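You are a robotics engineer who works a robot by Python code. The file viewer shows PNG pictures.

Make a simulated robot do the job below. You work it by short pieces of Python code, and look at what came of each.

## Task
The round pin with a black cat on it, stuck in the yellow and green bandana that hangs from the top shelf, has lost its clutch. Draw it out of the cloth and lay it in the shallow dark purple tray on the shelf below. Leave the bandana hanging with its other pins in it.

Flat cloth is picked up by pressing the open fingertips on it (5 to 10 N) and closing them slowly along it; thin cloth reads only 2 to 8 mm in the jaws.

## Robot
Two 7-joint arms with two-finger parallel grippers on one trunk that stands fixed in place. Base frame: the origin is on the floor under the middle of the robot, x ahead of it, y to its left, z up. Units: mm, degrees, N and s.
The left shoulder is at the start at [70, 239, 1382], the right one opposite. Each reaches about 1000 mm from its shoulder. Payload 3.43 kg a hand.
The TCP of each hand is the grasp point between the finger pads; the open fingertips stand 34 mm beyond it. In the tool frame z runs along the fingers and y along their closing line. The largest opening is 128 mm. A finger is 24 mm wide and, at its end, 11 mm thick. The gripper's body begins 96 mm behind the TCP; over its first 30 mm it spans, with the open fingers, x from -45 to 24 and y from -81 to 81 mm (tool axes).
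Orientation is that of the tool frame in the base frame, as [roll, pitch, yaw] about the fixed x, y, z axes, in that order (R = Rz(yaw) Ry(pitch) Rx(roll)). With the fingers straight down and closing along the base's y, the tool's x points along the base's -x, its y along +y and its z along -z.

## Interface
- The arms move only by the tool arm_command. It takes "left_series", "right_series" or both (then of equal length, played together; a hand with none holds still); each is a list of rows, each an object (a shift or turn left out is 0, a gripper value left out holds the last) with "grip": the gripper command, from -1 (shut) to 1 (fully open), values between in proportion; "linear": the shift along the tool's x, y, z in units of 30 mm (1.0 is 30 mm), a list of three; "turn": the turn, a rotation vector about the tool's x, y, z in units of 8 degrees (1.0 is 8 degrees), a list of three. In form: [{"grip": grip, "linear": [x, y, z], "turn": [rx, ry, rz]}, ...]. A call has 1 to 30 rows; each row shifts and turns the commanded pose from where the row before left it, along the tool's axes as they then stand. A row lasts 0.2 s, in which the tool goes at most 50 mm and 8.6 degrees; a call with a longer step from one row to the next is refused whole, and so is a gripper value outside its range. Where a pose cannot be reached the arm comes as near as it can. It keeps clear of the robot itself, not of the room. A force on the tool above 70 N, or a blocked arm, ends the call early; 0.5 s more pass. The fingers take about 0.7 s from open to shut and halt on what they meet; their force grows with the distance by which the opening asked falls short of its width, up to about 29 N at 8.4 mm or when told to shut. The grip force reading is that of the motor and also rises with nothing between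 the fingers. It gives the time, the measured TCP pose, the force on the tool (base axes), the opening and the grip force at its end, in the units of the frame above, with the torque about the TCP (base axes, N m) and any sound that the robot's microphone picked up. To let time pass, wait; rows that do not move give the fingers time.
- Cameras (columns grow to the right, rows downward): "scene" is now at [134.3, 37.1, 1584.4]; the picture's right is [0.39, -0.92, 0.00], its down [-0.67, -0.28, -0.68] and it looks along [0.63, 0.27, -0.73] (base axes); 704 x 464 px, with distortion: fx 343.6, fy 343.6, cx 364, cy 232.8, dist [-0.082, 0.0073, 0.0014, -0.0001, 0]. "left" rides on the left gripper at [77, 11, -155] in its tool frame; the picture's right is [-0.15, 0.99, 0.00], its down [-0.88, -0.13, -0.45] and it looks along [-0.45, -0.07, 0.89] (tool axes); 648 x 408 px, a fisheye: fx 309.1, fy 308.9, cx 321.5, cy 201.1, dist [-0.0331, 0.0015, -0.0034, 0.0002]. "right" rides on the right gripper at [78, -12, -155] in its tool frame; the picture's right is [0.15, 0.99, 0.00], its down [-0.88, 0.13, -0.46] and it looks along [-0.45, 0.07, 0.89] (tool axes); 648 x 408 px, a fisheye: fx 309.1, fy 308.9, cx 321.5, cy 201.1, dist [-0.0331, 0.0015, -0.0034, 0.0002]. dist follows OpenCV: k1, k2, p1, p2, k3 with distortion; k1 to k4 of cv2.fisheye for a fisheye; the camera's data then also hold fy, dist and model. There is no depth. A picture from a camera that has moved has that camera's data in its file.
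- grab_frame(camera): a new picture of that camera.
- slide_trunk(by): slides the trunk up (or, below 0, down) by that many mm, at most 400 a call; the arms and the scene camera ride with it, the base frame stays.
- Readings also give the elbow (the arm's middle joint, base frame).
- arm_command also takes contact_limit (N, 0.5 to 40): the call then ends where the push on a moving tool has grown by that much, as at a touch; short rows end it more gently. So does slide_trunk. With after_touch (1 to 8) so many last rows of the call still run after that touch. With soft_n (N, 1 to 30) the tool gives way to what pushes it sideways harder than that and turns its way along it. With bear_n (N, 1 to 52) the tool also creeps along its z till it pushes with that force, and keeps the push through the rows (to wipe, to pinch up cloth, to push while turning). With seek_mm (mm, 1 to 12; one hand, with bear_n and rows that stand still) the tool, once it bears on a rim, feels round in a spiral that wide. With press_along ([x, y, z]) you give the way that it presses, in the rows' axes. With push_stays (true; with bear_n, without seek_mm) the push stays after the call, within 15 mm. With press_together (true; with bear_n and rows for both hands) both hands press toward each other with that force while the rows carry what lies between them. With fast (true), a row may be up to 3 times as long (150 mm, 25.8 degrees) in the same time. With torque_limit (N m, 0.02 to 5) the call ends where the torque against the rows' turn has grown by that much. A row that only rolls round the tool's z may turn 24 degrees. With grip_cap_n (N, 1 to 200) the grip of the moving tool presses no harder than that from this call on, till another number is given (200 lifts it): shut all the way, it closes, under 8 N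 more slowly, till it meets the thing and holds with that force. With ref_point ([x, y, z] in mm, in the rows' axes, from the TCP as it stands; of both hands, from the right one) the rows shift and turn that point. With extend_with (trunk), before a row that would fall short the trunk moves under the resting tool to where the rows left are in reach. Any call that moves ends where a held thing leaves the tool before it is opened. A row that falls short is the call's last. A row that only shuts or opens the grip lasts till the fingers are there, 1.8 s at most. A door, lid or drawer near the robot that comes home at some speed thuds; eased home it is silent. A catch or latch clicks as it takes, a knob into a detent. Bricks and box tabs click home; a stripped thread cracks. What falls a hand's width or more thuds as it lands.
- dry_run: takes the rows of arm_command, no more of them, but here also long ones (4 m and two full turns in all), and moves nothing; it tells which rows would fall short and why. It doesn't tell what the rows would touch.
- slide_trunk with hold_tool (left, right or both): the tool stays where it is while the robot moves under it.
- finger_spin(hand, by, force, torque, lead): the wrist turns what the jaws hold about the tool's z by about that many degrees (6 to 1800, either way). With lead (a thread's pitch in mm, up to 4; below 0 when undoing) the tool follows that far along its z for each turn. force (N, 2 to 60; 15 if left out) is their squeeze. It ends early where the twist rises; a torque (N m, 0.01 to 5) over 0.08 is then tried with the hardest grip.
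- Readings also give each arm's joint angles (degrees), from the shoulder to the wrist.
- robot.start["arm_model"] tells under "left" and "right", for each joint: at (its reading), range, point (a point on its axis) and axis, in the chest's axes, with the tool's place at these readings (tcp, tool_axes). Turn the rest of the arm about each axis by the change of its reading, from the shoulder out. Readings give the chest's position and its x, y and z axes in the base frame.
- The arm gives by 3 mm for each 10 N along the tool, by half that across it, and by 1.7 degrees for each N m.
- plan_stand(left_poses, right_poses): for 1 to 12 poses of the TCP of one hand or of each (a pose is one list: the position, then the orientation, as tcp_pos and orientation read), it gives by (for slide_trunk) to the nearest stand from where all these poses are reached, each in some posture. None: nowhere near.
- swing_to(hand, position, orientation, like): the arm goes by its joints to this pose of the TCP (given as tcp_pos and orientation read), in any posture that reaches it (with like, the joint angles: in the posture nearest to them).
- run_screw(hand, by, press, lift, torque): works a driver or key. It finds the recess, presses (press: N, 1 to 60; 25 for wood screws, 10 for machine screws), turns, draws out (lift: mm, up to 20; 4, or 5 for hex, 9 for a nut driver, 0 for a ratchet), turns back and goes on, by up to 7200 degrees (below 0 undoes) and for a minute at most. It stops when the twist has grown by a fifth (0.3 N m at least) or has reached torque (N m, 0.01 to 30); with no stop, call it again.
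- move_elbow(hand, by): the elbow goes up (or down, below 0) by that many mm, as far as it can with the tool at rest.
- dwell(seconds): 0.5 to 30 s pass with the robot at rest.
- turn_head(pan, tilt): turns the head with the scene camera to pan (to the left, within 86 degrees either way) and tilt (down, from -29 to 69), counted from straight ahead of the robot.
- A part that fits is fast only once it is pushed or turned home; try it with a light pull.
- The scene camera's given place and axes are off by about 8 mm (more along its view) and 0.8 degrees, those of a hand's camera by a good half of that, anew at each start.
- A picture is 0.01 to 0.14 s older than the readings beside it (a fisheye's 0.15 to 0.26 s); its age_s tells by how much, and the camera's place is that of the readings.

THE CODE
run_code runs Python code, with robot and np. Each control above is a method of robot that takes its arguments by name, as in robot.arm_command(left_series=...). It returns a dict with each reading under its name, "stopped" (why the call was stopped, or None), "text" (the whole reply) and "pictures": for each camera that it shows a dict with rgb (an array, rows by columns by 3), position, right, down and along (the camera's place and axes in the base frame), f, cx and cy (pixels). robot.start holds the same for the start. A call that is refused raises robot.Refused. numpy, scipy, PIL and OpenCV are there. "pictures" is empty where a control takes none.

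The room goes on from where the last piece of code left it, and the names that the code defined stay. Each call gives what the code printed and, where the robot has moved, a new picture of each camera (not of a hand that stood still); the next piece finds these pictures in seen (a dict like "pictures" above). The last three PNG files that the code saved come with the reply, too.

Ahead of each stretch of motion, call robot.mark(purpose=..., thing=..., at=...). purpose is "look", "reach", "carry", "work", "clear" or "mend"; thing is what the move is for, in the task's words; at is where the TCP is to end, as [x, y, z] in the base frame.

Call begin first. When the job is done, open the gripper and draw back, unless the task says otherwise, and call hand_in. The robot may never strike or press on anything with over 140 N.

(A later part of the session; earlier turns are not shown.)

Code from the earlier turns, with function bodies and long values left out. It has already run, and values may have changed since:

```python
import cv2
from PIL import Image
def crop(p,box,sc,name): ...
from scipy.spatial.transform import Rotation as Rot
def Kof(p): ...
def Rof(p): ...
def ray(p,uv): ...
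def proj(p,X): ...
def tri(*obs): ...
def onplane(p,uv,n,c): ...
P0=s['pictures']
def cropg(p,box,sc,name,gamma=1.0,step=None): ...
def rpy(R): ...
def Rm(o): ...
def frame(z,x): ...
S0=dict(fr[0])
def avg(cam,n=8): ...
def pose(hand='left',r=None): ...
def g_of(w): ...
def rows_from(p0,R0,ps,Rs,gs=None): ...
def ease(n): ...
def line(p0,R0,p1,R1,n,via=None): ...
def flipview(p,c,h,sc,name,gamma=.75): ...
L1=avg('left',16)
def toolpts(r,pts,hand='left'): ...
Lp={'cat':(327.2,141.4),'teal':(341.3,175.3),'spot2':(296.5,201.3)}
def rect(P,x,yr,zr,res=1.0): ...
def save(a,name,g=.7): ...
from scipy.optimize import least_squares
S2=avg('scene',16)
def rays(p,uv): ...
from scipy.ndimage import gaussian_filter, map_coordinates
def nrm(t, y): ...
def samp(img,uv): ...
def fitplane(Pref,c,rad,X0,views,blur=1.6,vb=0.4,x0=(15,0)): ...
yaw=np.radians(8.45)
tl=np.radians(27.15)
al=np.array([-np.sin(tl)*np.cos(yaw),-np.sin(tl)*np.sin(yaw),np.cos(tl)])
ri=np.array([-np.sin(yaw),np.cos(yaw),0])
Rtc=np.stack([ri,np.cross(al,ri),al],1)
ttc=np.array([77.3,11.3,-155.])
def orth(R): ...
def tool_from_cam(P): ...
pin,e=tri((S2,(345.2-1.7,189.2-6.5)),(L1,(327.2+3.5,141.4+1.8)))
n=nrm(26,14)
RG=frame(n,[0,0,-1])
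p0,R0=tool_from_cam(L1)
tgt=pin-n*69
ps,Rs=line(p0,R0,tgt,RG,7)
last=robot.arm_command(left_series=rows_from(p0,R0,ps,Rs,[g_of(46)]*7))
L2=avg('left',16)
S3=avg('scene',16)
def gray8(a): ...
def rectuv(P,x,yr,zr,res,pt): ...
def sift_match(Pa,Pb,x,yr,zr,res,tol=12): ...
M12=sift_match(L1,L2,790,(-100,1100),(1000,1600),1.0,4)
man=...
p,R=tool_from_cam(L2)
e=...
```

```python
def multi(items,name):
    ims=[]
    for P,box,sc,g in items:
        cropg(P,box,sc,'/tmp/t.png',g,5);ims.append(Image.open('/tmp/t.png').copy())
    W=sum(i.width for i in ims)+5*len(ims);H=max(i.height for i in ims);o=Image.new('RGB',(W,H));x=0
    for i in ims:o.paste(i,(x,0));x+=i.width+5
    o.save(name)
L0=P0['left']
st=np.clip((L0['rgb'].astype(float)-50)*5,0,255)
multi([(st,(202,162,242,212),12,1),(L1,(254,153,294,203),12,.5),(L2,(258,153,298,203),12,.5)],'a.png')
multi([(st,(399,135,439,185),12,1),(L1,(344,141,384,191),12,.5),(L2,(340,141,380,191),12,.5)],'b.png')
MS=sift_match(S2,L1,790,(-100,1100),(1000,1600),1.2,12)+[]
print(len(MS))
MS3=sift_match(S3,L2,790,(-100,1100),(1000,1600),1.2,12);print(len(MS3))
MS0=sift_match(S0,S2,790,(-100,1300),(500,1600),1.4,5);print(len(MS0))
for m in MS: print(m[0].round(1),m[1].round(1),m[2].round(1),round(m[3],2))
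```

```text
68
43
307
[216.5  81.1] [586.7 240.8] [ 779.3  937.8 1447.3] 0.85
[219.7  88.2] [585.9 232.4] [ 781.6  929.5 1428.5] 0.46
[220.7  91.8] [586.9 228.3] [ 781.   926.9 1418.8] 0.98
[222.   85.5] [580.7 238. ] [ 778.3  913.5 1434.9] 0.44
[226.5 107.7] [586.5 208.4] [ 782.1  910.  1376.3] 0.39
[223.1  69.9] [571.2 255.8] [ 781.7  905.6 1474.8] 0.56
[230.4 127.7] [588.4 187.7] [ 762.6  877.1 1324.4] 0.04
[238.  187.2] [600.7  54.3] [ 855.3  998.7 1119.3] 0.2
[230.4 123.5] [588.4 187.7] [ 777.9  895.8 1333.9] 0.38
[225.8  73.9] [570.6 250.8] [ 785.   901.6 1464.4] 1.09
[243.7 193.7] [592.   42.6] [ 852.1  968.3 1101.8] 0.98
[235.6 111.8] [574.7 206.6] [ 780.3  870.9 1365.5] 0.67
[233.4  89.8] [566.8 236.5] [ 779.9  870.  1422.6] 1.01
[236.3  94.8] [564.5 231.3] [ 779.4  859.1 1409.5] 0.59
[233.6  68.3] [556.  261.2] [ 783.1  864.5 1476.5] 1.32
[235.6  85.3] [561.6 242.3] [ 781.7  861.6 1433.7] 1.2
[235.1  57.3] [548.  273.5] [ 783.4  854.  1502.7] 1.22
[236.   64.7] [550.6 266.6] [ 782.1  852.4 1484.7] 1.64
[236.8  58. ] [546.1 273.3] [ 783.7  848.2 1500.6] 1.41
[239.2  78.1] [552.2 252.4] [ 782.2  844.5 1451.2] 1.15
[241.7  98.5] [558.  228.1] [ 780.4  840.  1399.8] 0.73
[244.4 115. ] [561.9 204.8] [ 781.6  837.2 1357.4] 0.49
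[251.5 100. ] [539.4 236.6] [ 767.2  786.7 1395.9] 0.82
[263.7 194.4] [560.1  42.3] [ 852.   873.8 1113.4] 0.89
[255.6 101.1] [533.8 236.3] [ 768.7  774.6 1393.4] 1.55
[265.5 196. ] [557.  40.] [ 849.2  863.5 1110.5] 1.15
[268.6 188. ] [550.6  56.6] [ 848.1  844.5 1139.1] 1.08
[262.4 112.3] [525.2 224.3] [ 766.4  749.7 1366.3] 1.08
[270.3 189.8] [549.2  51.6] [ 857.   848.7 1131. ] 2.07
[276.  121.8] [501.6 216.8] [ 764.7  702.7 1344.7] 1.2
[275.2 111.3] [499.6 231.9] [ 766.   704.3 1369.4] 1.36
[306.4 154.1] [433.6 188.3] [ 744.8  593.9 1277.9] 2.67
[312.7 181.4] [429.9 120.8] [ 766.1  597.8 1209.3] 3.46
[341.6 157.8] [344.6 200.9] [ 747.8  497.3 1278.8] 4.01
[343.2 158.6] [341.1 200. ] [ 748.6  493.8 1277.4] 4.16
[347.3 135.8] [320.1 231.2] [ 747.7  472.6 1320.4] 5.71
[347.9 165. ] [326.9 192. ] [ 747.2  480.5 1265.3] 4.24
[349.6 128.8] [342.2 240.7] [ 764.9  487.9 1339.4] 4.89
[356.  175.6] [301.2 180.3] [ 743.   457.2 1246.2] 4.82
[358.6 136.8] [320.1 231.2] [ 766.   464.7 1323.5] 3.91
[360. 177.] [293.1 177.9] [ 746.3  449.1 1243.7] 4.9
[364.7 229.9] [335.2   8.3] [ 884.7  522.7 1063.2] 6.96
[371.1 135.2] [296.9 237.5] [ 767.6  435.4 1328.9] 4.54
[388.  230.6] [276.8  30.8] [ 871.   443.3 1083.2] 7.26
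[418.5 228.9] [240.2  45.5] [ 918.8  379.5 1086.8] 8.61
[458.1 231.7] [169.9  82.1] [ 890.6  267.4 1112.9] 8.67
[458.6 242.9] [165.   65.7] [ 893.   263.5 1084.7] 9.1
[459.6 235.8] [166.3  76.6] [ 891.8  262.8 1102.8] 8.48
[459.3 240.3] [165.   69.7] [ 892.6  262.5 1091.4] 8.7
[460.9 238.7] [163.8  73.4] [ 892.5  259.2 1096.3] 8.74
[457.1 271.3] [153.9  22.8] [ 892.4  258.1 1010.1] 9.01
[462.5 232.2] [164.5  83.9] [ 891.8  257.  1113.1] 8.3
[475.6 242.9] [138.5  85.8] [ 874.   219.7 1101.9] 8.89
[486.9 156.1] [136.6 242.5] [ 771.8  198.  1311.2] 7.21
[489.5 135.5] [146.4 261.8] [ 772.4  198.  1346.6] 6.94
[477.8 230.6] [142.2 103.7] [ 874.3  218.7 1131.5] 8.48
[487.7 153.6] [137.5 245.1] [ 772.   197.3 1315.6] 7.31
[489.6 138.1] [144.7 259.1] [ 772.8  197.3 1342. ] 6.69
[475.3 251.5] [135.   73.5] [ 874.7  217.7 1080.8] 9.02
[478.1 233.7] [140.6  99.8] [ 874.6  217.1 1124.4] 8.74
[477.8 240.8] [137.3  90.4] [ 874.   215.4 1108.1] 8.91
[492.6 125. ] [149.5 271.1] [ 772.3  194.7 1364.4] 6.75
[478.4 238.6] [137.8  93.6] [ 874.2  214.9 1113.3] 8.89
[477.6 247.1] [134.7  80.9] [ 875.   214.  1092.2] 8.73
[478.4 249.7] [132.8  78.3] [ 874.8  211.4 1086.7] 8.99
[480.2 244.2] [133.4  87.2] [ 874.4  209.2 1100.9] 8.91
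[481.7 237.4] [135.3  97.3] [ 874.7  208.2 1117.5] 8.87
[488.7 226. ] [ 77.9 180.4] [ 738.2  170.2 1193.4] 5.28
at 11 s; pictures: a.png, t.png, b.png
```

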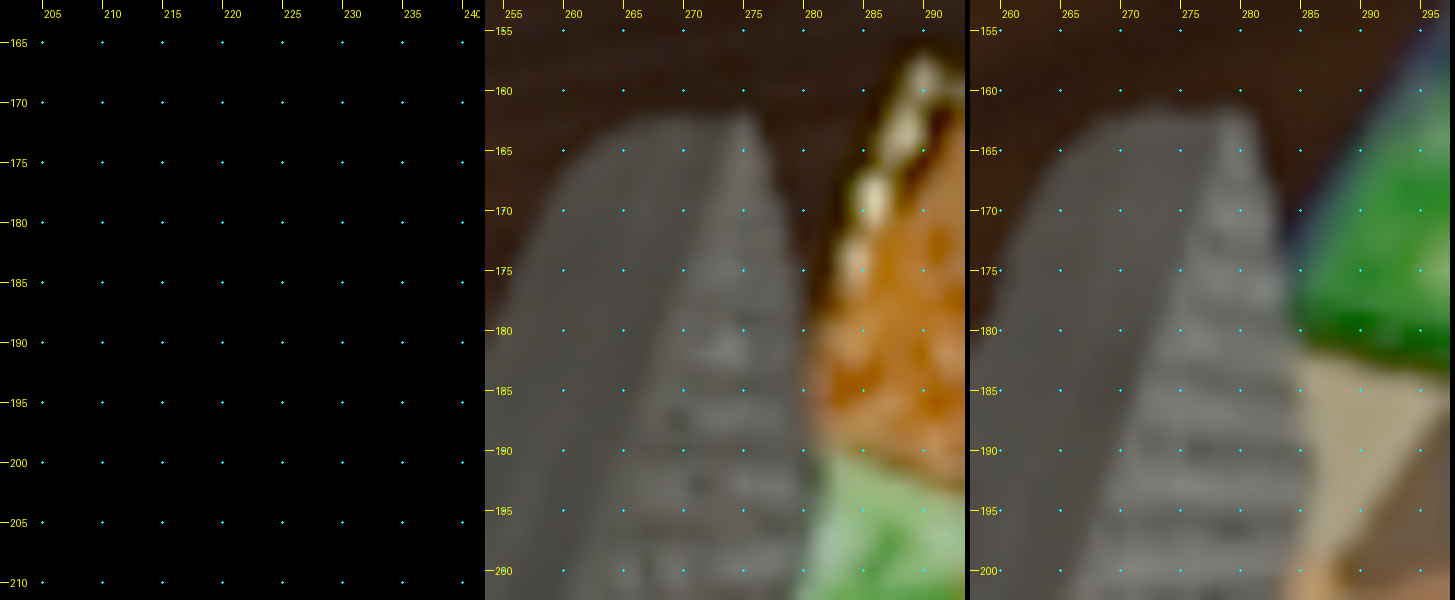

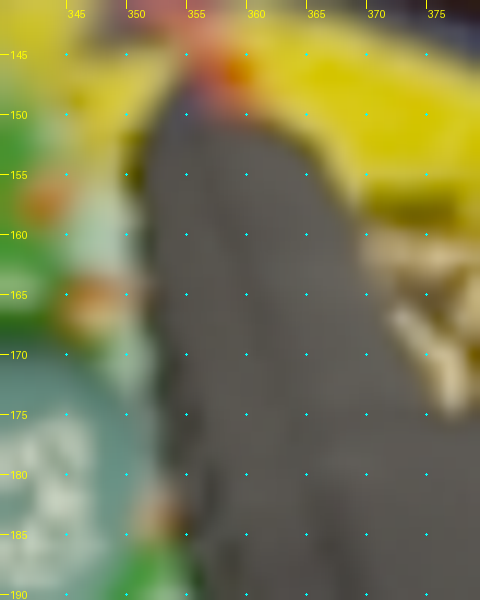

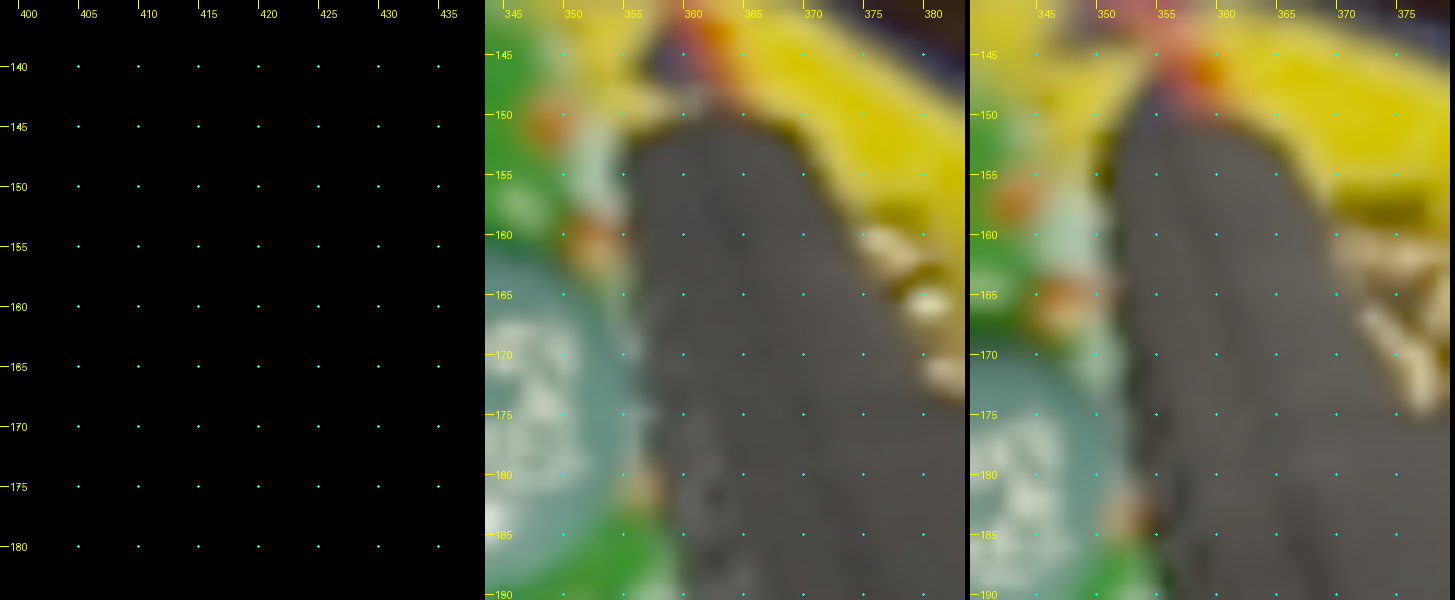

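```python
V={'L0':L0,'L1':L1,'L2':L2,'S0':S0,'S2':S2,'S3':S3}
def build_tracks(V,prs,res=1.0):
    tracks=[]
    for a,b,tol in prs:
        for ua,ub,X,e in sift_match(V[a],V[b],790,(-100,1100),(800,1600),res,tol):
            ts=[t for t in tracks if (a in t and np.linalg.norm(t[a]-ua)<.3) or (b in t and np.linalg.norm(t[b]-ub)<.3)]
            t={a:ua,b:ub}
            for o in ts: t.update(o)
            tracks=[o for o in tracks if not any(o is x for x in ts)]+[t]
    return tracks
tracks=build_tracks(V,[('L1','L2',4),('S2','L1',12),('S2','L2',14),('S3','L2',14),('S3','L1',12),('S0','S2',5),('S0','L1',12)])
for k,(a,b) in man.items():
    if k not in('catc','teal'): tracks.append({'L1':np.array(a),'L2':np.array(b)})
import collections;print(collections.Counter(tuple(sorted(t)) for t in tracks))
tips=[('L0',[12,-64,34],(222.5,171),1),('L0',[12,64,34],(409.3,144.3),1),('L1',[12,-26,34],(276,161.7),.7),('L1',[12,26,34],(355,151.5),.7),('L2',[12,-22.9,34],(280.7,161.3),.7),('L2',[12,22.9,34],(351,152),.7),('L2',[-12,-22.9,34],(286.6,192),1.2),('L2',[-12,22.9,34],(353.2,183),1.5),
('S2',[-12,-37,34],(332.8,202.8),.7),('S2',[-12,-26,34],(328.8,201.7),.7),('S2',[-12,26,34],(308,197.7),.8),('S2',[12,26,34],(309.8,209),.8),('S3',[-12,-22.9,34],(348.3,194.5),.8),('S3',[-12,-33.9,34],(353,195.3),.8),('S3',[-12,22.9,34],(329,193.8),.8),('S3',[-12,33.9,34],(324.8,193.3),.8)]
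def camray(P,uv): return Rof(P).T@rays(P,[uv])[0]
def BA(V,tracks,tips):
    names=list(V);N=len(tracks)
    D=np.zeros((len(names),N,3));Wt=np.zeros((len(names),N))
    for j,t in enumerate(tracks):
        for k,uv in t.items():
            if k in V: D[names.index(k),j]=camray(V[k],uv);Wt[names.index(k),j]=1
    R0s=[orth(Rof(V[k])) for k in names]
    td=[(names.index(k),camray(V[k],uv),np.array(X,float),sg,names.index({'S2':'L1','S3':'L2','S4':'L3'}.get(k,k))) for k,X,uv,sg in tips]
    def poses(q):
        out=[];tools={}
        for i,k in enumerate(names):
            m=q[:6] if k[0]=='L' else q[6:12];e=q[12+6*i:18+6*i]
            Rn=R0s[i]@Rot.from_rotvec(e[3:],degrees=True).as_matrix();pn=V[k]['position']+e[:3]
            if k[0]=='L': Rt=Rn@Rtc.T;tools[i]=(pn-Rt@ttc,Rt)
            out.append((pn+Rn@m[:3],Rn@Rot.from_rotvec(m[3:],degrees=True).as_matrix()))
        return out,tools
    sig=np.array([3]*3+[.35]*3+[5,5,8]+[.6]*3+([.6]*3+[.1]*3)*len(names))
    def f(q,keep,full=False):
        ps,tools=poses(q);A=np.zeros((N,3,3));b=np.zeros((N,3));ds=[]
        for i,(o,R) in enumerate(ps):
            d=D[i]@R.T;w=Wt[i]*(4 if names[i][0]=='L' else 1);Mx=(np.eye(3)-d[:,:,None]*d[:,None,:])*w[:,None,None];A+=Mx;b+=Mx@o;ds.append(d)
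        X=np.linalg.solve(A,b[...,None])[...,0];res=[];E=np.zeros(N)
        for i,(o,R) in enumerate(ps):
            v=X-o;v/=np.linalg.norm(v,axis=1)[:,None];e=(v-ds[i])*320*Wt[i][:,None];E=np.maximum(E,np.linalg.norm(e,axis=1));res.append(e[(Wt[i]>0)&keep].ravel()/.4)
        te=[]
        for i,d,Xt,sg,j in td:
            o,R=ps[i];v=R.T@(tools[j][0]+tools[j][1]@Xt-o);e=(v/np.linalg.norm(v)-d)*320;te.append(e);res.append(e/sg)
        if full: return E,np.array(te),ps,tools
        return np.concatenate(res+[q/sig])
    keep=np.ones(N,bool);q=np.zeros(len(sig))
    for th in (2,.9,.7,.7):
        so=least_squares(f,q,args=(keep,),loss='soft_l1',x_scale=sig);q=so.x;E,te,ps,tools=f(q,keep,True);keep=E<th
    print('kept',keep.sum(),N,'med',np.median(E[keep]));print(q.reshape(-1,6).round(2));print(te[:,:2].round(1).tolist())
    C={}
    for i,k in enumerate(names):
        P=dict(V[k]);P['position']=ps[i][0];P['right'],P['down'],P['along']=ps[i][1].T
        if i in tools:P['tool']=tools[i]
        C[k]=P
    return C,q
C,qba=BA(V,tracks,tips)
p,R=C['L2']['tool'];print(p)
for k,(a,b) in man.items():
    X,e=tri((C['L1'],a),(C['L2'],b));print(k,X.round(1),round(e[0],2),(R.T@(X-p)).round(1))
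```

```text
Counter({('S0', 'S2'): 232, ('L1', 'L2'): 58, ('L1', 'S2'): 26, ('L1', 'S3'): 24, ('L1', 'S2', 'S3'): 20, ('L1', 'S0'): 20, ('L2', 'S3'): 16, ('L1', 'L2', 'S2', 'S3'): 15, ('L1', 'L2', 'S3'): 9, ('L2', 'S2'): 8, ('L1', 'S0', 'S2', 'S3'): 8, ('L2', 'S2', 'S3'): 6, ('L1', 'L2', 'S0', 'S2', 'S3'): 6, ('L1', 'S0', 'S2'): 5, ('L1', 'L2', 'S0'): 4, ('L1', 'L2', 'S2'): 3, ('L1', 'L2', 'S0', 'S2'): 3, ('L1', 'S0', 'S3'): 3, ('L2', 'S0', 'S2', 'S3'): 2, ('L2', 'S0', 'S2'): 1})
kept 438 469 med 0.139266380053927
[[ 3.02  1.82 -4.26 -0.17 -0.08  0.39]
 [ 0.95 -5.2   1.32  0.74 -0.31 -0.56]
 [-0.   -0.    0.   -0.    0.    0.  ]
 [ 0.62  0.73 -0.16 -0.03  0.01  0.06]
 [-1.18 -1.07  0.06  0.01 -0.03  0.01]
 [-0.24  0.36  0.1   0.01 -0.03 -0.01]
 [ 0.21 -0.05  0.1  -0.01  0.02 -0.01]
 [ 0.13 -0.21 -0.11  0.01  0.    0.01]]
[[1.8, 0.1], [-0.1, -0.6], [0.4, 0.4], [-1.4, -0.9], [0.2, 0.1], [-2.1, -0.8], [1.4, 1.3], [-0.1, 1.0], [-0.1, -0.6], [-0.5, -0.4], [-0.0, -0.5], [-1.2, -0.5], [0.6, 1.6], [0.7, 1.3], [0.1, 0.5], [-0.3, 0.5]]
[ 693.781  478.628 1189.549]
eyeA [ 753.   492.5 1221.6] 0.02 [-2.1 -0.9 68.7]
eyeB [ 750.6  499.  1220.6] 0.02 [-1.6  5.9 67.6]
ear [ 751.9  488.7 1232.7] 0.28 [-13.   -4.3  71.8]
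tail [ 759.   486.3 1215.9] 0.05 [ 4.9 -8.4 70.1]
c1 [ 757.5  475.  1236.7] 0.01 [-15.7 -19.   75.4]
c2 [ 755.8  486.2 1241.7] 0.09 [-19.7  -7.7  78.6]
o1 [ 757.9  514.9 1234.2] 0.22 [-9.  19.7 83.4]
w [ 757.6  511.5 1241.1] 0.14 [-15.8  16.3  85.4]
o2 [ 757.2  517.1 1245. ] 0.21 [-18.8  21.9  88. ]
tip [ 772.2  502.4 1202.1] 0.3 [24.5  4.  79.1]
sp2 [ 754.4  451.3 1281.3] 0.44 [-59.7 -41.3  87.1]
c3 [ 754.1  486.1 1275.5] 0.06 [-50.9  -7.4  91.9]
sq [ 743.   465.5 1277.9] 0.48 [-59.9 -24.7  78.8]
catc [ 757.4  494.6 1220.9] 0.03 [ 0.6  0.  72.7]
teal [ 753.9  503.6 1258.5] 0.05 [-33.8   9.6  88.1]
at 11 s; pictures: none, as the robot has not moved
```

```python
def rect_tool(P,tool,z,h=32,res=.25):
    p,R=tool;xs=np.arange(-h,h,res);ys=np.arange(h,-h,-res);Y,X=np.meshgrid(ys,xs)
    W=np.stack([X.ravel(),Y.ravel(),np.full(X.size,z,float)],1)@R.T+p
    uv=proj(P,W).astype(np.float32).reshape(*X.shape,2)
    return np.clip(cv2.remap(np.asarray(P['rgb'],np.float32),uv[...,0],uv[...,1],cv2.INTER_CUBIC),0,255)
T2=C['L2']['tool']
ims=[]
for k in('L1','L2','S3'):
    a=gray8(rect_tool(C[k],T2,72.7,32,.125)).copy()
    for th in np.arange(0,360,15): cv2.circle(a,(int(256+8*14.8*np.cos(np.radians(th))),int(256+8*14.8*np.sin(np.radians(th)))),1,(255,0,255),-1)
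    ims.append(a)
Image.fromarray(np.hstack(ims)).save('a.png')
zs=np.arange(62,98,.5);cost=[]
for z in zs:
    a,b=[(rect_tool(C[k],T2,z,32,.5)/255)**.6 for k in('L1','L2')]
    G=lambda x:gaussian_filter(x,(4,4,0))
    ma,mb=G(a),G(b)
    cost.append((G(a*b)-ma*mb).sum(2)/np.sqrt((G(a*a)-ma*ma).sum(2)*(G(b*b)-mb*mb).sum(2)+1e-9))
cost=np.array(cost);Z=zs[cost.argmax(0)];Q=cost.max(0)
print('y   ',' '.join('%5d'%y for y in range(28,-29,-4)))
for x in range(-28,29,4): print('%4d'%x,' '.join(('%5.1f'%Z[(x+32)*2,(32-y)*2] if Q[(x+32)*2,(32-y)*2]>.85 else '    .') for y in range(28,-29,-4)))
```

```text
y       28    24    20    16    12     8     4     0    -4    -8   -12   -16   -20   -24   -28
 -28     .     .  85.5     .     .     .  79.5  79.5  81.0     .     .     .     .  74.5  74.5
 -24     .     .  84.5  83.0  82.5  81.5  81.0  81.5  81.0  80.0  76.5     .     .  73.0  73.5
 -20  87.0  87.0  87.0  85.5  82.5     .     .     .     .  78.5  77.0  76.0  74.0  72.5  73.0
 -16  85.0  86.0  86.5  85.5     .     .     .     .     .     .  76.0  75.5  75.5  75.0     .
 -12     .  84.0  84.5     .     .     .  69.5  69.0  69.5  71.0  72.0  74.5  75.0  75.5  76.0
  -8     .     .  83.0     .     .     .  68.0  68.0  69.0  70.0  71.0  73.5  75.5  75.5     .
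  -4     .     .  81.0     .  69.0  68.5  68.0  69.0  69.5  70.0  71.0  75.0  75.5  75.0     .
   0  82.0  81.0  79.5     .  68.0  67.5  67.5  69.0  70.0  69.5  72.0  74.0  75.5  75.5     .
   4  80.5  79.5  77.5  69.0  68.0  67.5  67.5  69.5  70.0  70.0  72.0  73.5  75.0     .     .
   8  78.5  77.0  76.5  74.0  72.5  74.5     .  71.0  71.5  71.5  73.0  74.5     .     .     .
  12     .  77.5  76.0  74.5  73.5  74.0  73.5     .  72.0  71.5     .     .     .     .     .
  16     .     .  76.5  76.5  74.0  74.0  74.0     .     .     .     .     .     .     .     .
  20     .     .     .  77.0     .     .  76.0     .     .     .     .     .     .     .     .
  24     .     .     .     .     .     .     .     .     .     .     .     .     .     .     .
  28     .     .     .     .     .     .     .     .     .     .     .     .     .     .     .
at 11 s; pictures: a.png
```

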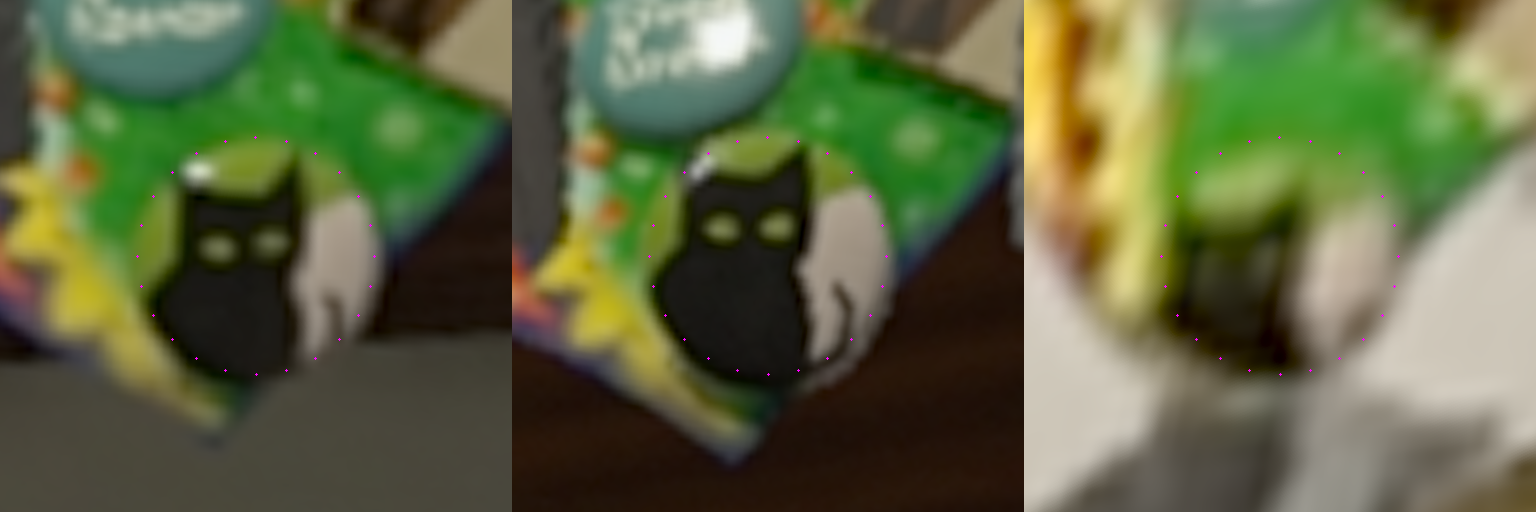

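```python
p,R=T2
pinc=p+R@np.array([0.3,-0.2,72.0])
n=nrm(28.5,18.5)
RG=frame(n,[0,0,-1])@Rot.from_euler('z',30,degrees=True).as_matrix()
tgt=pinc+n*4.5-n*34
print(pinc,tgt,Rot.from_matrix(R.T@RG).as_rotvec(degrees=True))
pm=(tool_from_cam(L2)[0]+p)/2
ps,Rs=line(p,R,tgt-n*16,RG,6)
ps+=[tgt-n*d for d in (11,7,3.5,1,0)];Rs+=[RG]*5
rows=rows_from(p,R,ps,Rs)
d=robot.dry_run(left_series=rows)['text'];print(d)
assert 'every row' in d
robot.mark(purpose='reach',thing='round pin with a black cat',at=[float(a) for a in tgt])
last=robot.arm_command(left_series=rows);r3=last
print(last['text'])
L3=avg('left',16);S4=avg('scene',16)
print(tool_from_cam(L3)[0],rpy(tool_from_cam(L3)[1]),rpy(RG))
cropg(L3,(250,110,400,230),8,'a.png',0.55,10)
cropg(S4,(300,150,390,240),11,'b.png',.55,5)
```

```text
[ 756.742  494.198 1220.817] [ 732.156  485.972 1206.741] [-4.517 -1.434 32.025]
every row is in reach
time_s: 13.5
left_tcp_pos: [732.6, 486.3, 1204.2]
left_orientation: [42.6, 49.8, 68.8]
left_wrist_force: [-0.3, -0.2, -0.2]
left_wrist_torque: [0.01, 0.01, 0.02]
left_grip_width: 45.8
left_grasp_force: 0.1
left_joint angles: [52.3, 62.3, -50.3, 109.5, -41.5, -57.5, 66.3]
left_elbow: [260.9, 606.2, 1040.9]
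right_tcp_pos: [439.2, 50.9, 1142.1]
right_orientation: [-179.9, -0.2, 180.0]
right_wrist_force: [-0.8, -0.1, -1.0]
right_wrist_torque: [0.02, 0.02, 0.01]
right_grip_width: 128.1
right_grasp_force: 0.1
right_joint angles: [129.6, 10.2, -100.1, 106.7, -52.8, 78.3, -90.9]
right_elbow: [404.9, -283.7, 1430.3]
left joints allow a turn about the tool's z of: [260.0, -280.0]
trunk travel left (down, up): [-642.0, 298.0]
chest position: [5.0, 1.3, 1161.1]
chest axes: [[1.0, 0.0, -0.0037], [0.0, 1.0, -0.0018], [0.0037, 0.0018, 1.0]]
head pan, tilt: [32.0, 22.0]
[ 732.325  486.32  1204.567] [42.731 49.826 68.899] [42.642 49.559 68.928]
at 13 s; pictures: scene, left, a.png, b.png
```

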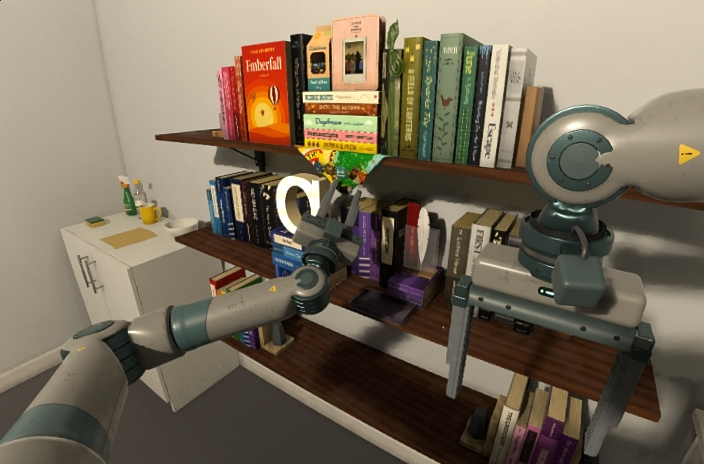

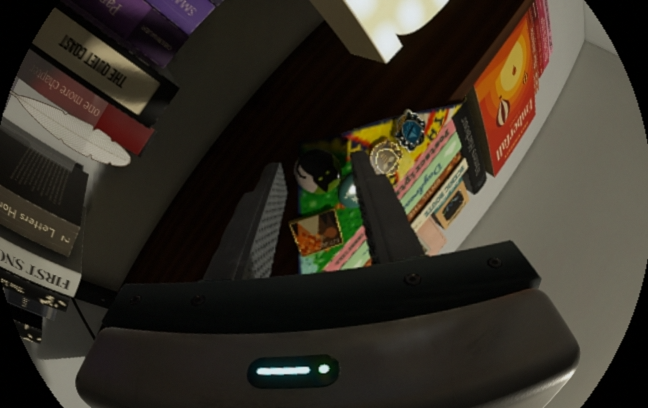

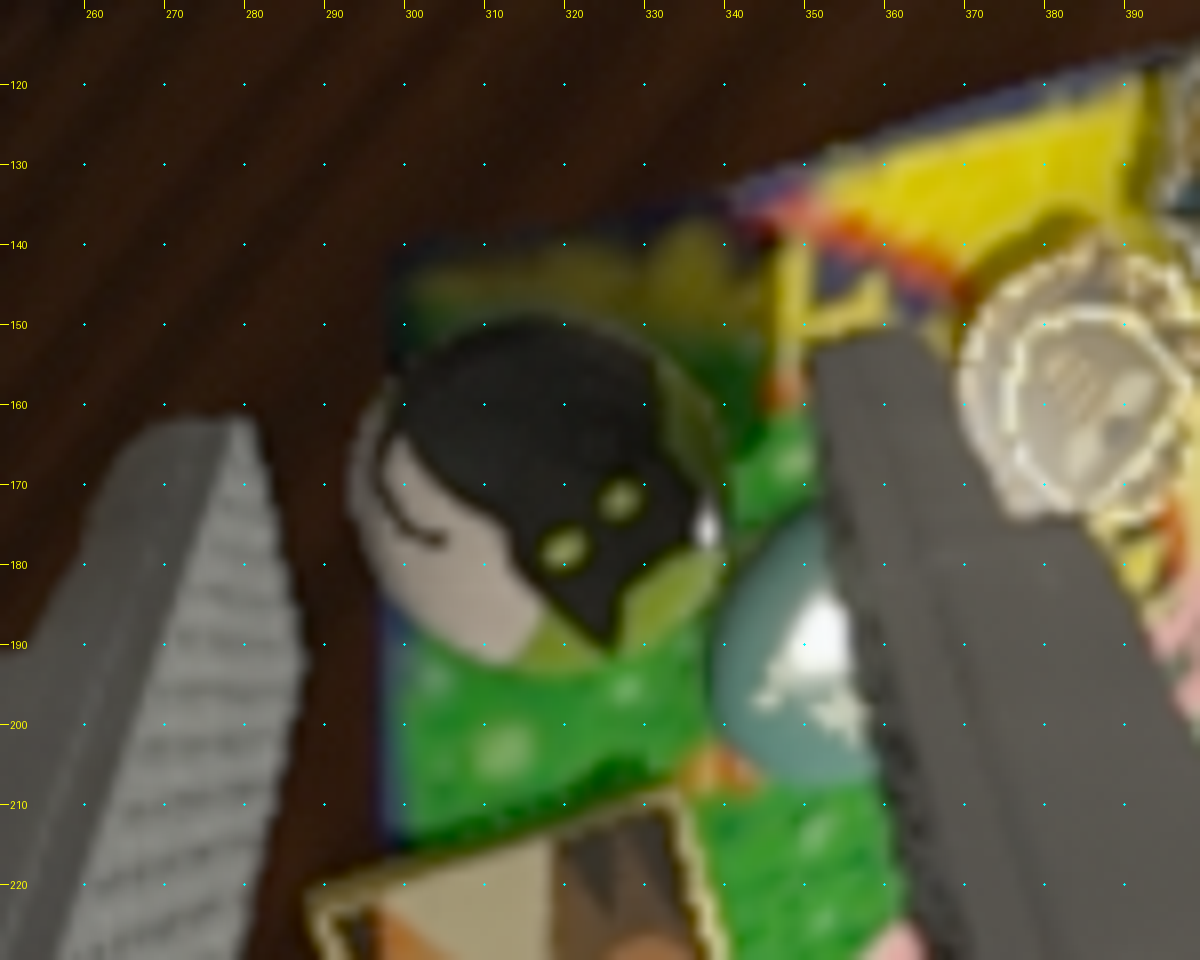

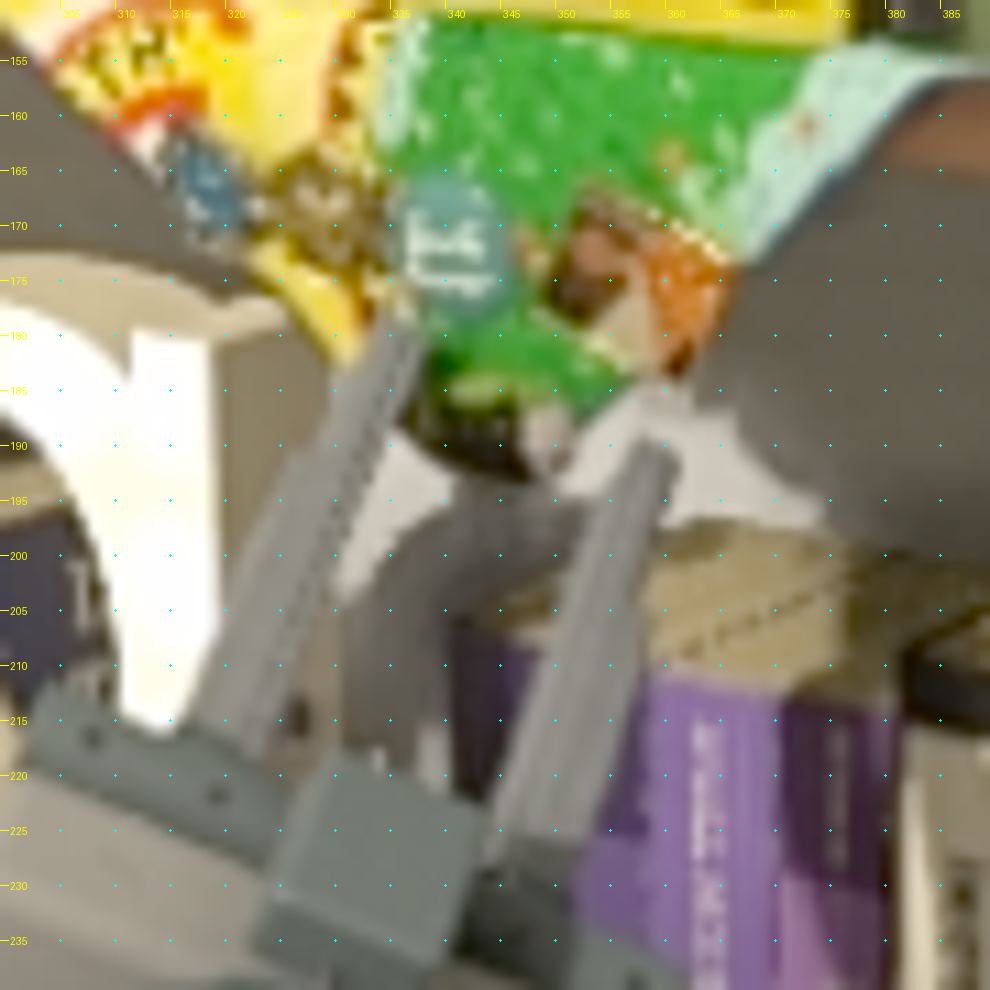

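```python
V['L3']=L3;V['S4']=S4
tracks=build_tracks(V,[('L1','L2',4),('L2','L3',5),('L1','L3',6),('S2','L1',12),('S2','L2',14),('S3','L2',14),('S3','L1',12),('S4','L3',14),('S4','L1',12),('S0','S2',5),('S0','L1',12)])
m3={'eyeA':(320,178.3),'eyeB':(327,171.7),'ear':(325.8,191.3),'tail':(304.3,177),'c1':(312.3,203.2),'c2':(327.7,195.5),'w':(348.7,167),'tip':(298,140.5),'catc':(316.3,171.2)}
for k,(a,b) in man.items():
    if k not in('catc','teal'):
        t={'L1':np.array(a),'L2':np.array(b)}
        if k in m3:t['L3']=np.array(m3[k])
        tracks.append(t)
C,qba=BA(V,tracks,tips)
p,R=C['L3']['tool'];print(p)
for k in m3:
    X,e=tri((C['L1'],man[k][0]),(C['L2'],man[k][1]),(C['L3'],m3[k]));print(k,X.round(1),np.round(e,2),(R.T@(X-p)).round(1))
print(proj(C['S4'],np.array([[-12,22.9,34],[12,22.9,34],[-12,-22.9,34],[-12,-33.9,34]])@R.T+p))
```

```text
kept 593 647 med 0.17386752076692039
[[ 3.03  2.27 -4.5  -0.05 -0.05  0.42]
 [ 1.8  -6.66  1.09  0.62 -0.37 -0.54]
 [ 0.    0.   -0.   -0.   -0.    0.  ]
 [ 1.37  1.51 -0.42  0.    0.01  0.01]
 [-0.53 -0.33 -0.28  0.11 -0.05  0.04]
 [-0.34  0.3   0.19  0.03 -0.03 -0.04]
 [ 0.19  0.02  0.06 -0.01  0.01 -0.  ]
 [ 0.15 -0.11 -0.08 -0.    0.01  0.01]
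 [-0.31 -0.42  0.71 -0.16  0.07  0.02]
 [ 0.09 -0.1  -0.02  0.   -0.    0.02]]
[[1.8, 0.2], [-0.4, -0.7], [0.3, 0.5], [-1.6, -0.9], [0.1, 0.1], [-2.3, -0.8], [1.2, 1.3], [-0.3, 1.0], [-0.2, -0.5], [-0.6, -0.4], [-0.1, -0.4], [-1.2, -0.4], [0.5, 1.6], [0.7, 1.3], [0.1, 0.5], [-0.3, 0.6]]
[ 731.662  485.675 1205.578]
eyeA [ 753.9  493.5 1221. ] [0.02 0.08 0.08] [-1.8  1.5 28.1]
eyeB [ 751.8  499.9 1220. ] [0.02 0.09 0.11] [ 2.3  6.9 27.6]
ear [ 752.6  489.5 1231.9] [0.13 0.46 0.37] [-12.9   3.9  31.1]
tail [ 760.2  487.3 1215.3] [0.03 0.12 0.13] [ 0.3 -8.7 28.9]
c1 [ 758.8  476.  1236.2] [0.06 0.12 0.15] [-22.8  -7.3  34.6]
c2 [ 756.9  487.2 1241.2] [0.06 0.12 0.07] [-20.3   4.1  38.5]
w [ 758.7  512.5 1240.6] [0.2  0.08 0.12] [-4.2 21.9 46.7]
tip [ 773.1  503.4 1201.4] [0.3  0.31 0.03] [23.5 -9.3 37.5]
catc [ 759.6  495.6 1220.6] [0.04 0.62 0.66] [ 1.1  0.  33.2]
[[338.62  179.883]
 [335.115 186.583]
 [357.285 188.698]
 [361.714 190.794]]
at 13 s; pictures: none, as the robot has not moved
```

```python
robot.mark(purpose='reach',thing='round pin with a black cat',at=[float(a) for a in p+R[:,2]*2.5])
rows=[{'linear':[0.3/30,0,1.5/30]},{'linear':[0.2/30,0,1.0/30],'grip':g_of(42)},{'grip':g_of(38)},{'grip':g_of(34)},{'grip':-1},{'grip':-1},{'grip':-1}]
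last=robot.arm_command(left_series=rows,grip_cap_n=14);r4=last
print(last['text'])
L4=avg('left',12);S5=avg('scene',8)
print(tool_from_cam(L4)[0])
cropg(L4,(250,110,400,230),8,'a.png',0.55,10)
cropg(S5,(300,150,390,240),11,'b.png',.55,5)
```

```text
time_s: 15.2
left_tcp_pos: [735.2, 486.9, 1205.6]
left_orientation: [42.5, 49.8, 68.7]
left_wrist_force: [-0.6, 0.7, 0.5]
left_mean force: [0.03, 0.15, 0.22]
left_wrist_torque: [-0.02, 0.01, 0.02]
left_grip_width: 30.6
left_grasp_force: 13.0
left_joint angles: [52.5, 62.2, -50.1, 109.1, -41.3, -57.1, 66.2]
left_elbow: [259.2, 607.0, 1041.7]
right_tcp_pos: [439.2, 50.9, 1142.1]
right_orientation: [-179.9, -0.2, 180.0]
right_wrist_force: [-0.6, -1.1, 0.1]
right_mean force: [0.07, -0.08, -0.16]
right_wrist_torque: [0.0, -0.01, 0.0]
right_grip_width: 128.1
right_grasp_force: 0.1
right_joint angles: [129.6, 10.2, -100.1, 106.7, -52.8, 78.3, -90.9]
right_elbow: [404.9, -283.7, 1430.3]
left joints allow a turn about the tool's z of: [260.0, -280.0]
trunk travel left (down, up): [-642.0, 298.0]
chest position: [5.0, 1.3, 1161.1]
chest axes: [[1.0, 0.0, -0.0037], [0.0, 1.0, -0.0018], [0.0037, 0.0018, 1.0]]
head pan, tilt: [32.0, 22.0]
[ 734.785  487.257 1206.707]
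at 15 s; pictures: scene, left, a.png, b.png
```

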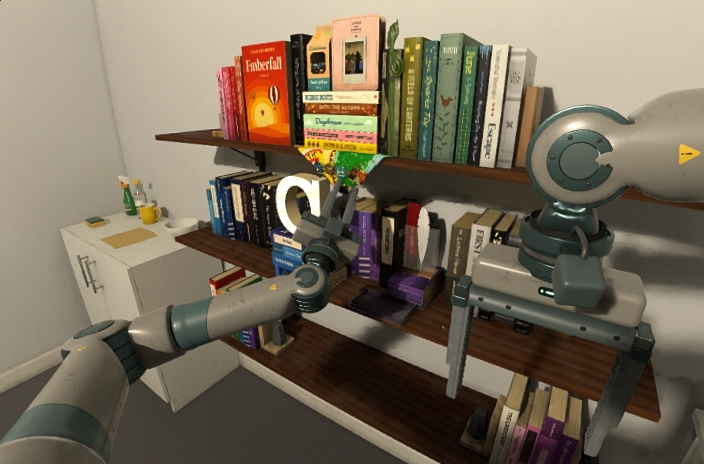

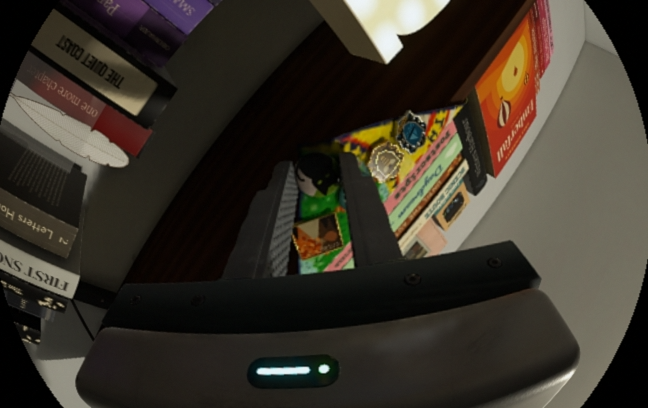

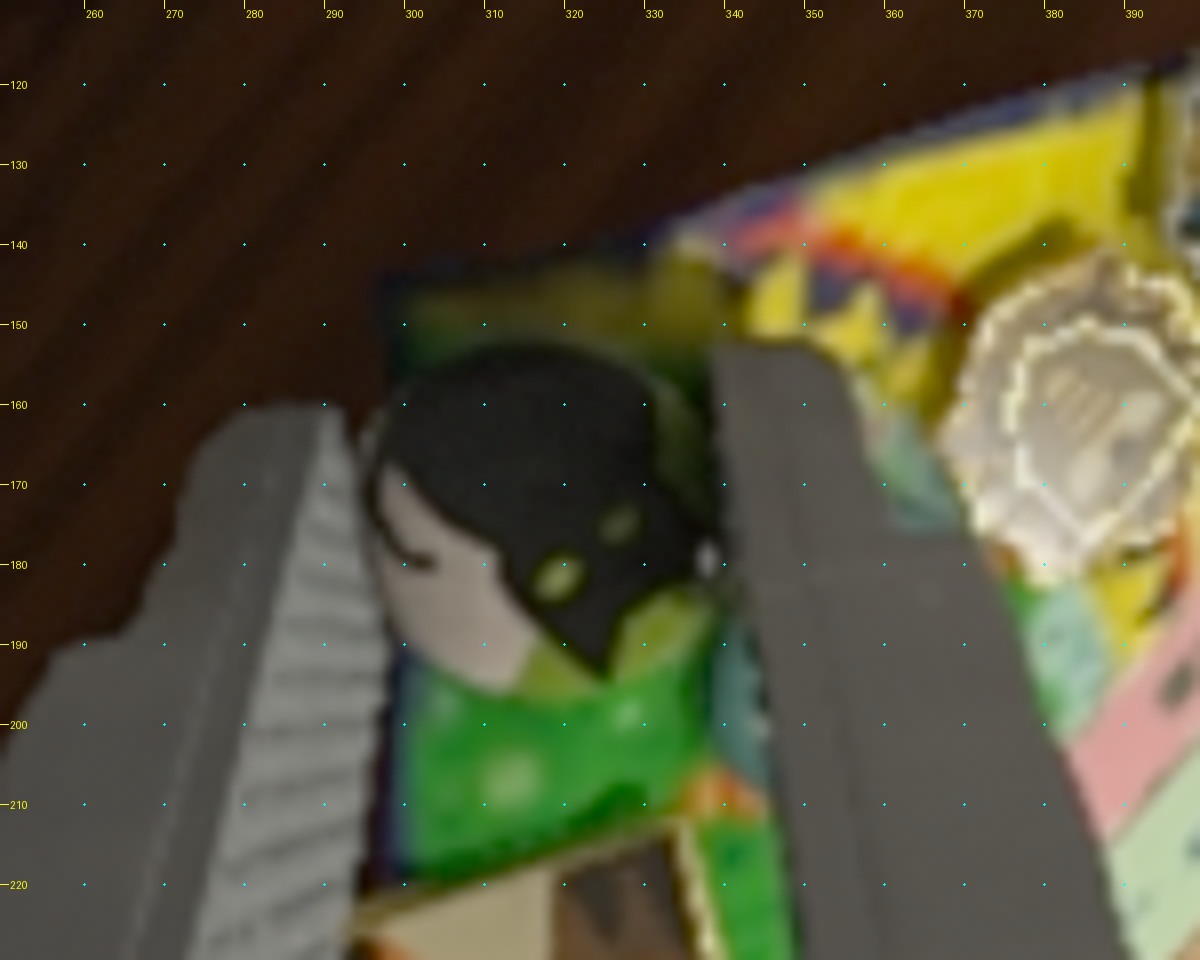

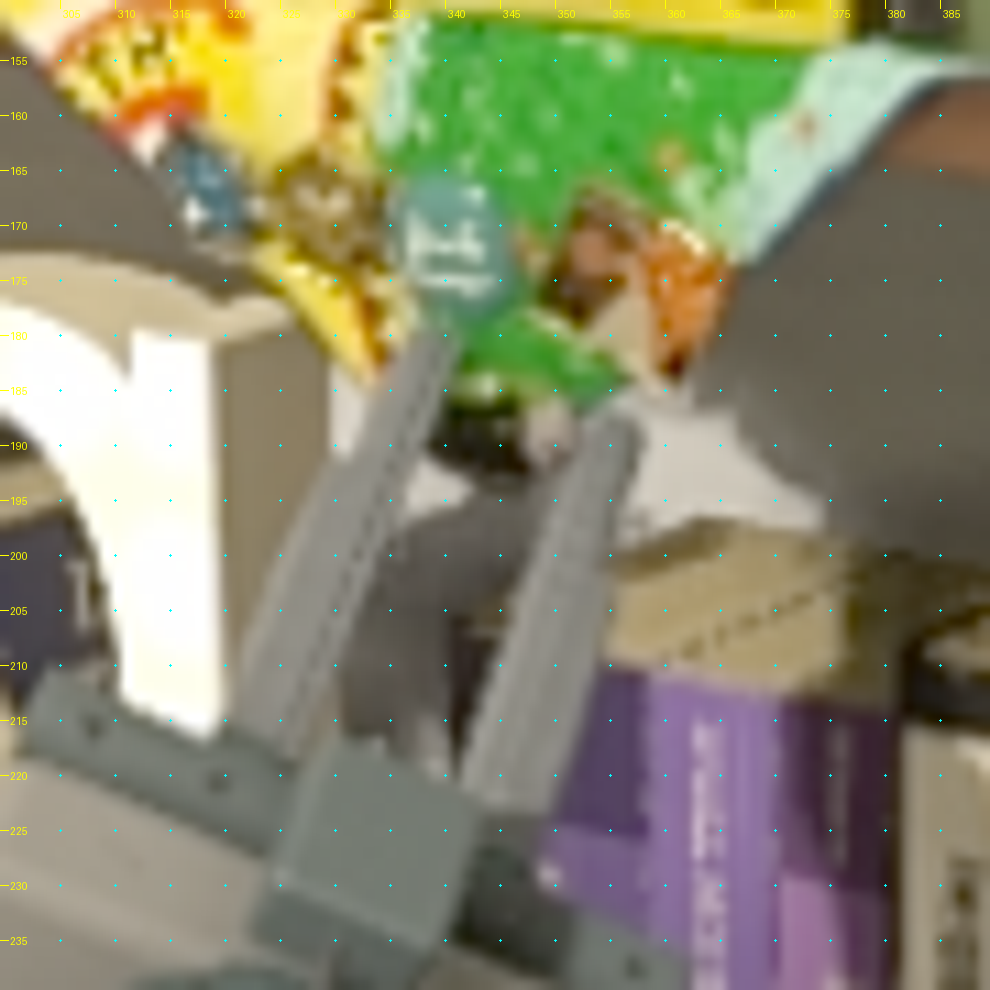

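```python
p,R=tool_from_cam(L4)
robot.mark(purpose='work',thing='round pin with a black cat',at=[float(a) for a in p-R[:,2]*25])
rows=[{'linear':[0,0,-2.5/30]} for i in range(10)]
last=robot.arm_command(left_series=rows,contact_limit=5);r5=last
print(last['text'])
L5=avg('left',12);S6=avg('scene',8)
print(tool_from_cam(L5)[0])
cropg(L5,(250,110,400,230),8,'a.png',0.55,10)
cropg(S6,(290,135,400,235),10,'b.png',.55,5)
```

```text
time_s: 17.8
left_tcp_pos: [715.2, 480.0, 1192.8]
left_orientation: [42.5, 49.8, 68.7]
left_wrist_force: [0.6, -0.8, 0.1]
left_wrist_torque: [-0.03, -0.01, 0.05]
left_grip_width: 30.6
left_grasp_force: 13.1
left_joint angles: [49.6, 63.6, -49.8, 113.0, -42.4, -59.9, 66.6]
left_elbow: [246.2, 612.0, 1039.1]
right_tcp_pos: [439.1, 50.9, 1142.1]
right_orientation: [-179.9, -0.2, 180.0]
right_wrist_force: [-0.7, -0.1, -1.1]
right_wrist_torque: [0.01, -0.01, 0.0]
right_grip_width: 128.1
right_grasp_force: 0.1
right_joint angles: [129.5, 10.2, -100.1, 106.7, -52.8, 78.3, -90.9]
right_elbow: [404.9, -283.7, 1430.3]
left joints allow a turn about the tool's z of: [260.0, -280.0]
trunk travel left (down, up): [-642.0, 298.0]
chest position: [4.8, 1.3, 1161.1]
chest axes: [[1.0, 0.0, -0.0036], [0.0, 1.0, -0.0018], [0.0036, 0.0018, 1.0]]
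head pan, tilt: [32.0, 22.0]
[ 713.199  479.77  1194.252]
at 18 s; pictures: scene, left, a.png, b.png
```

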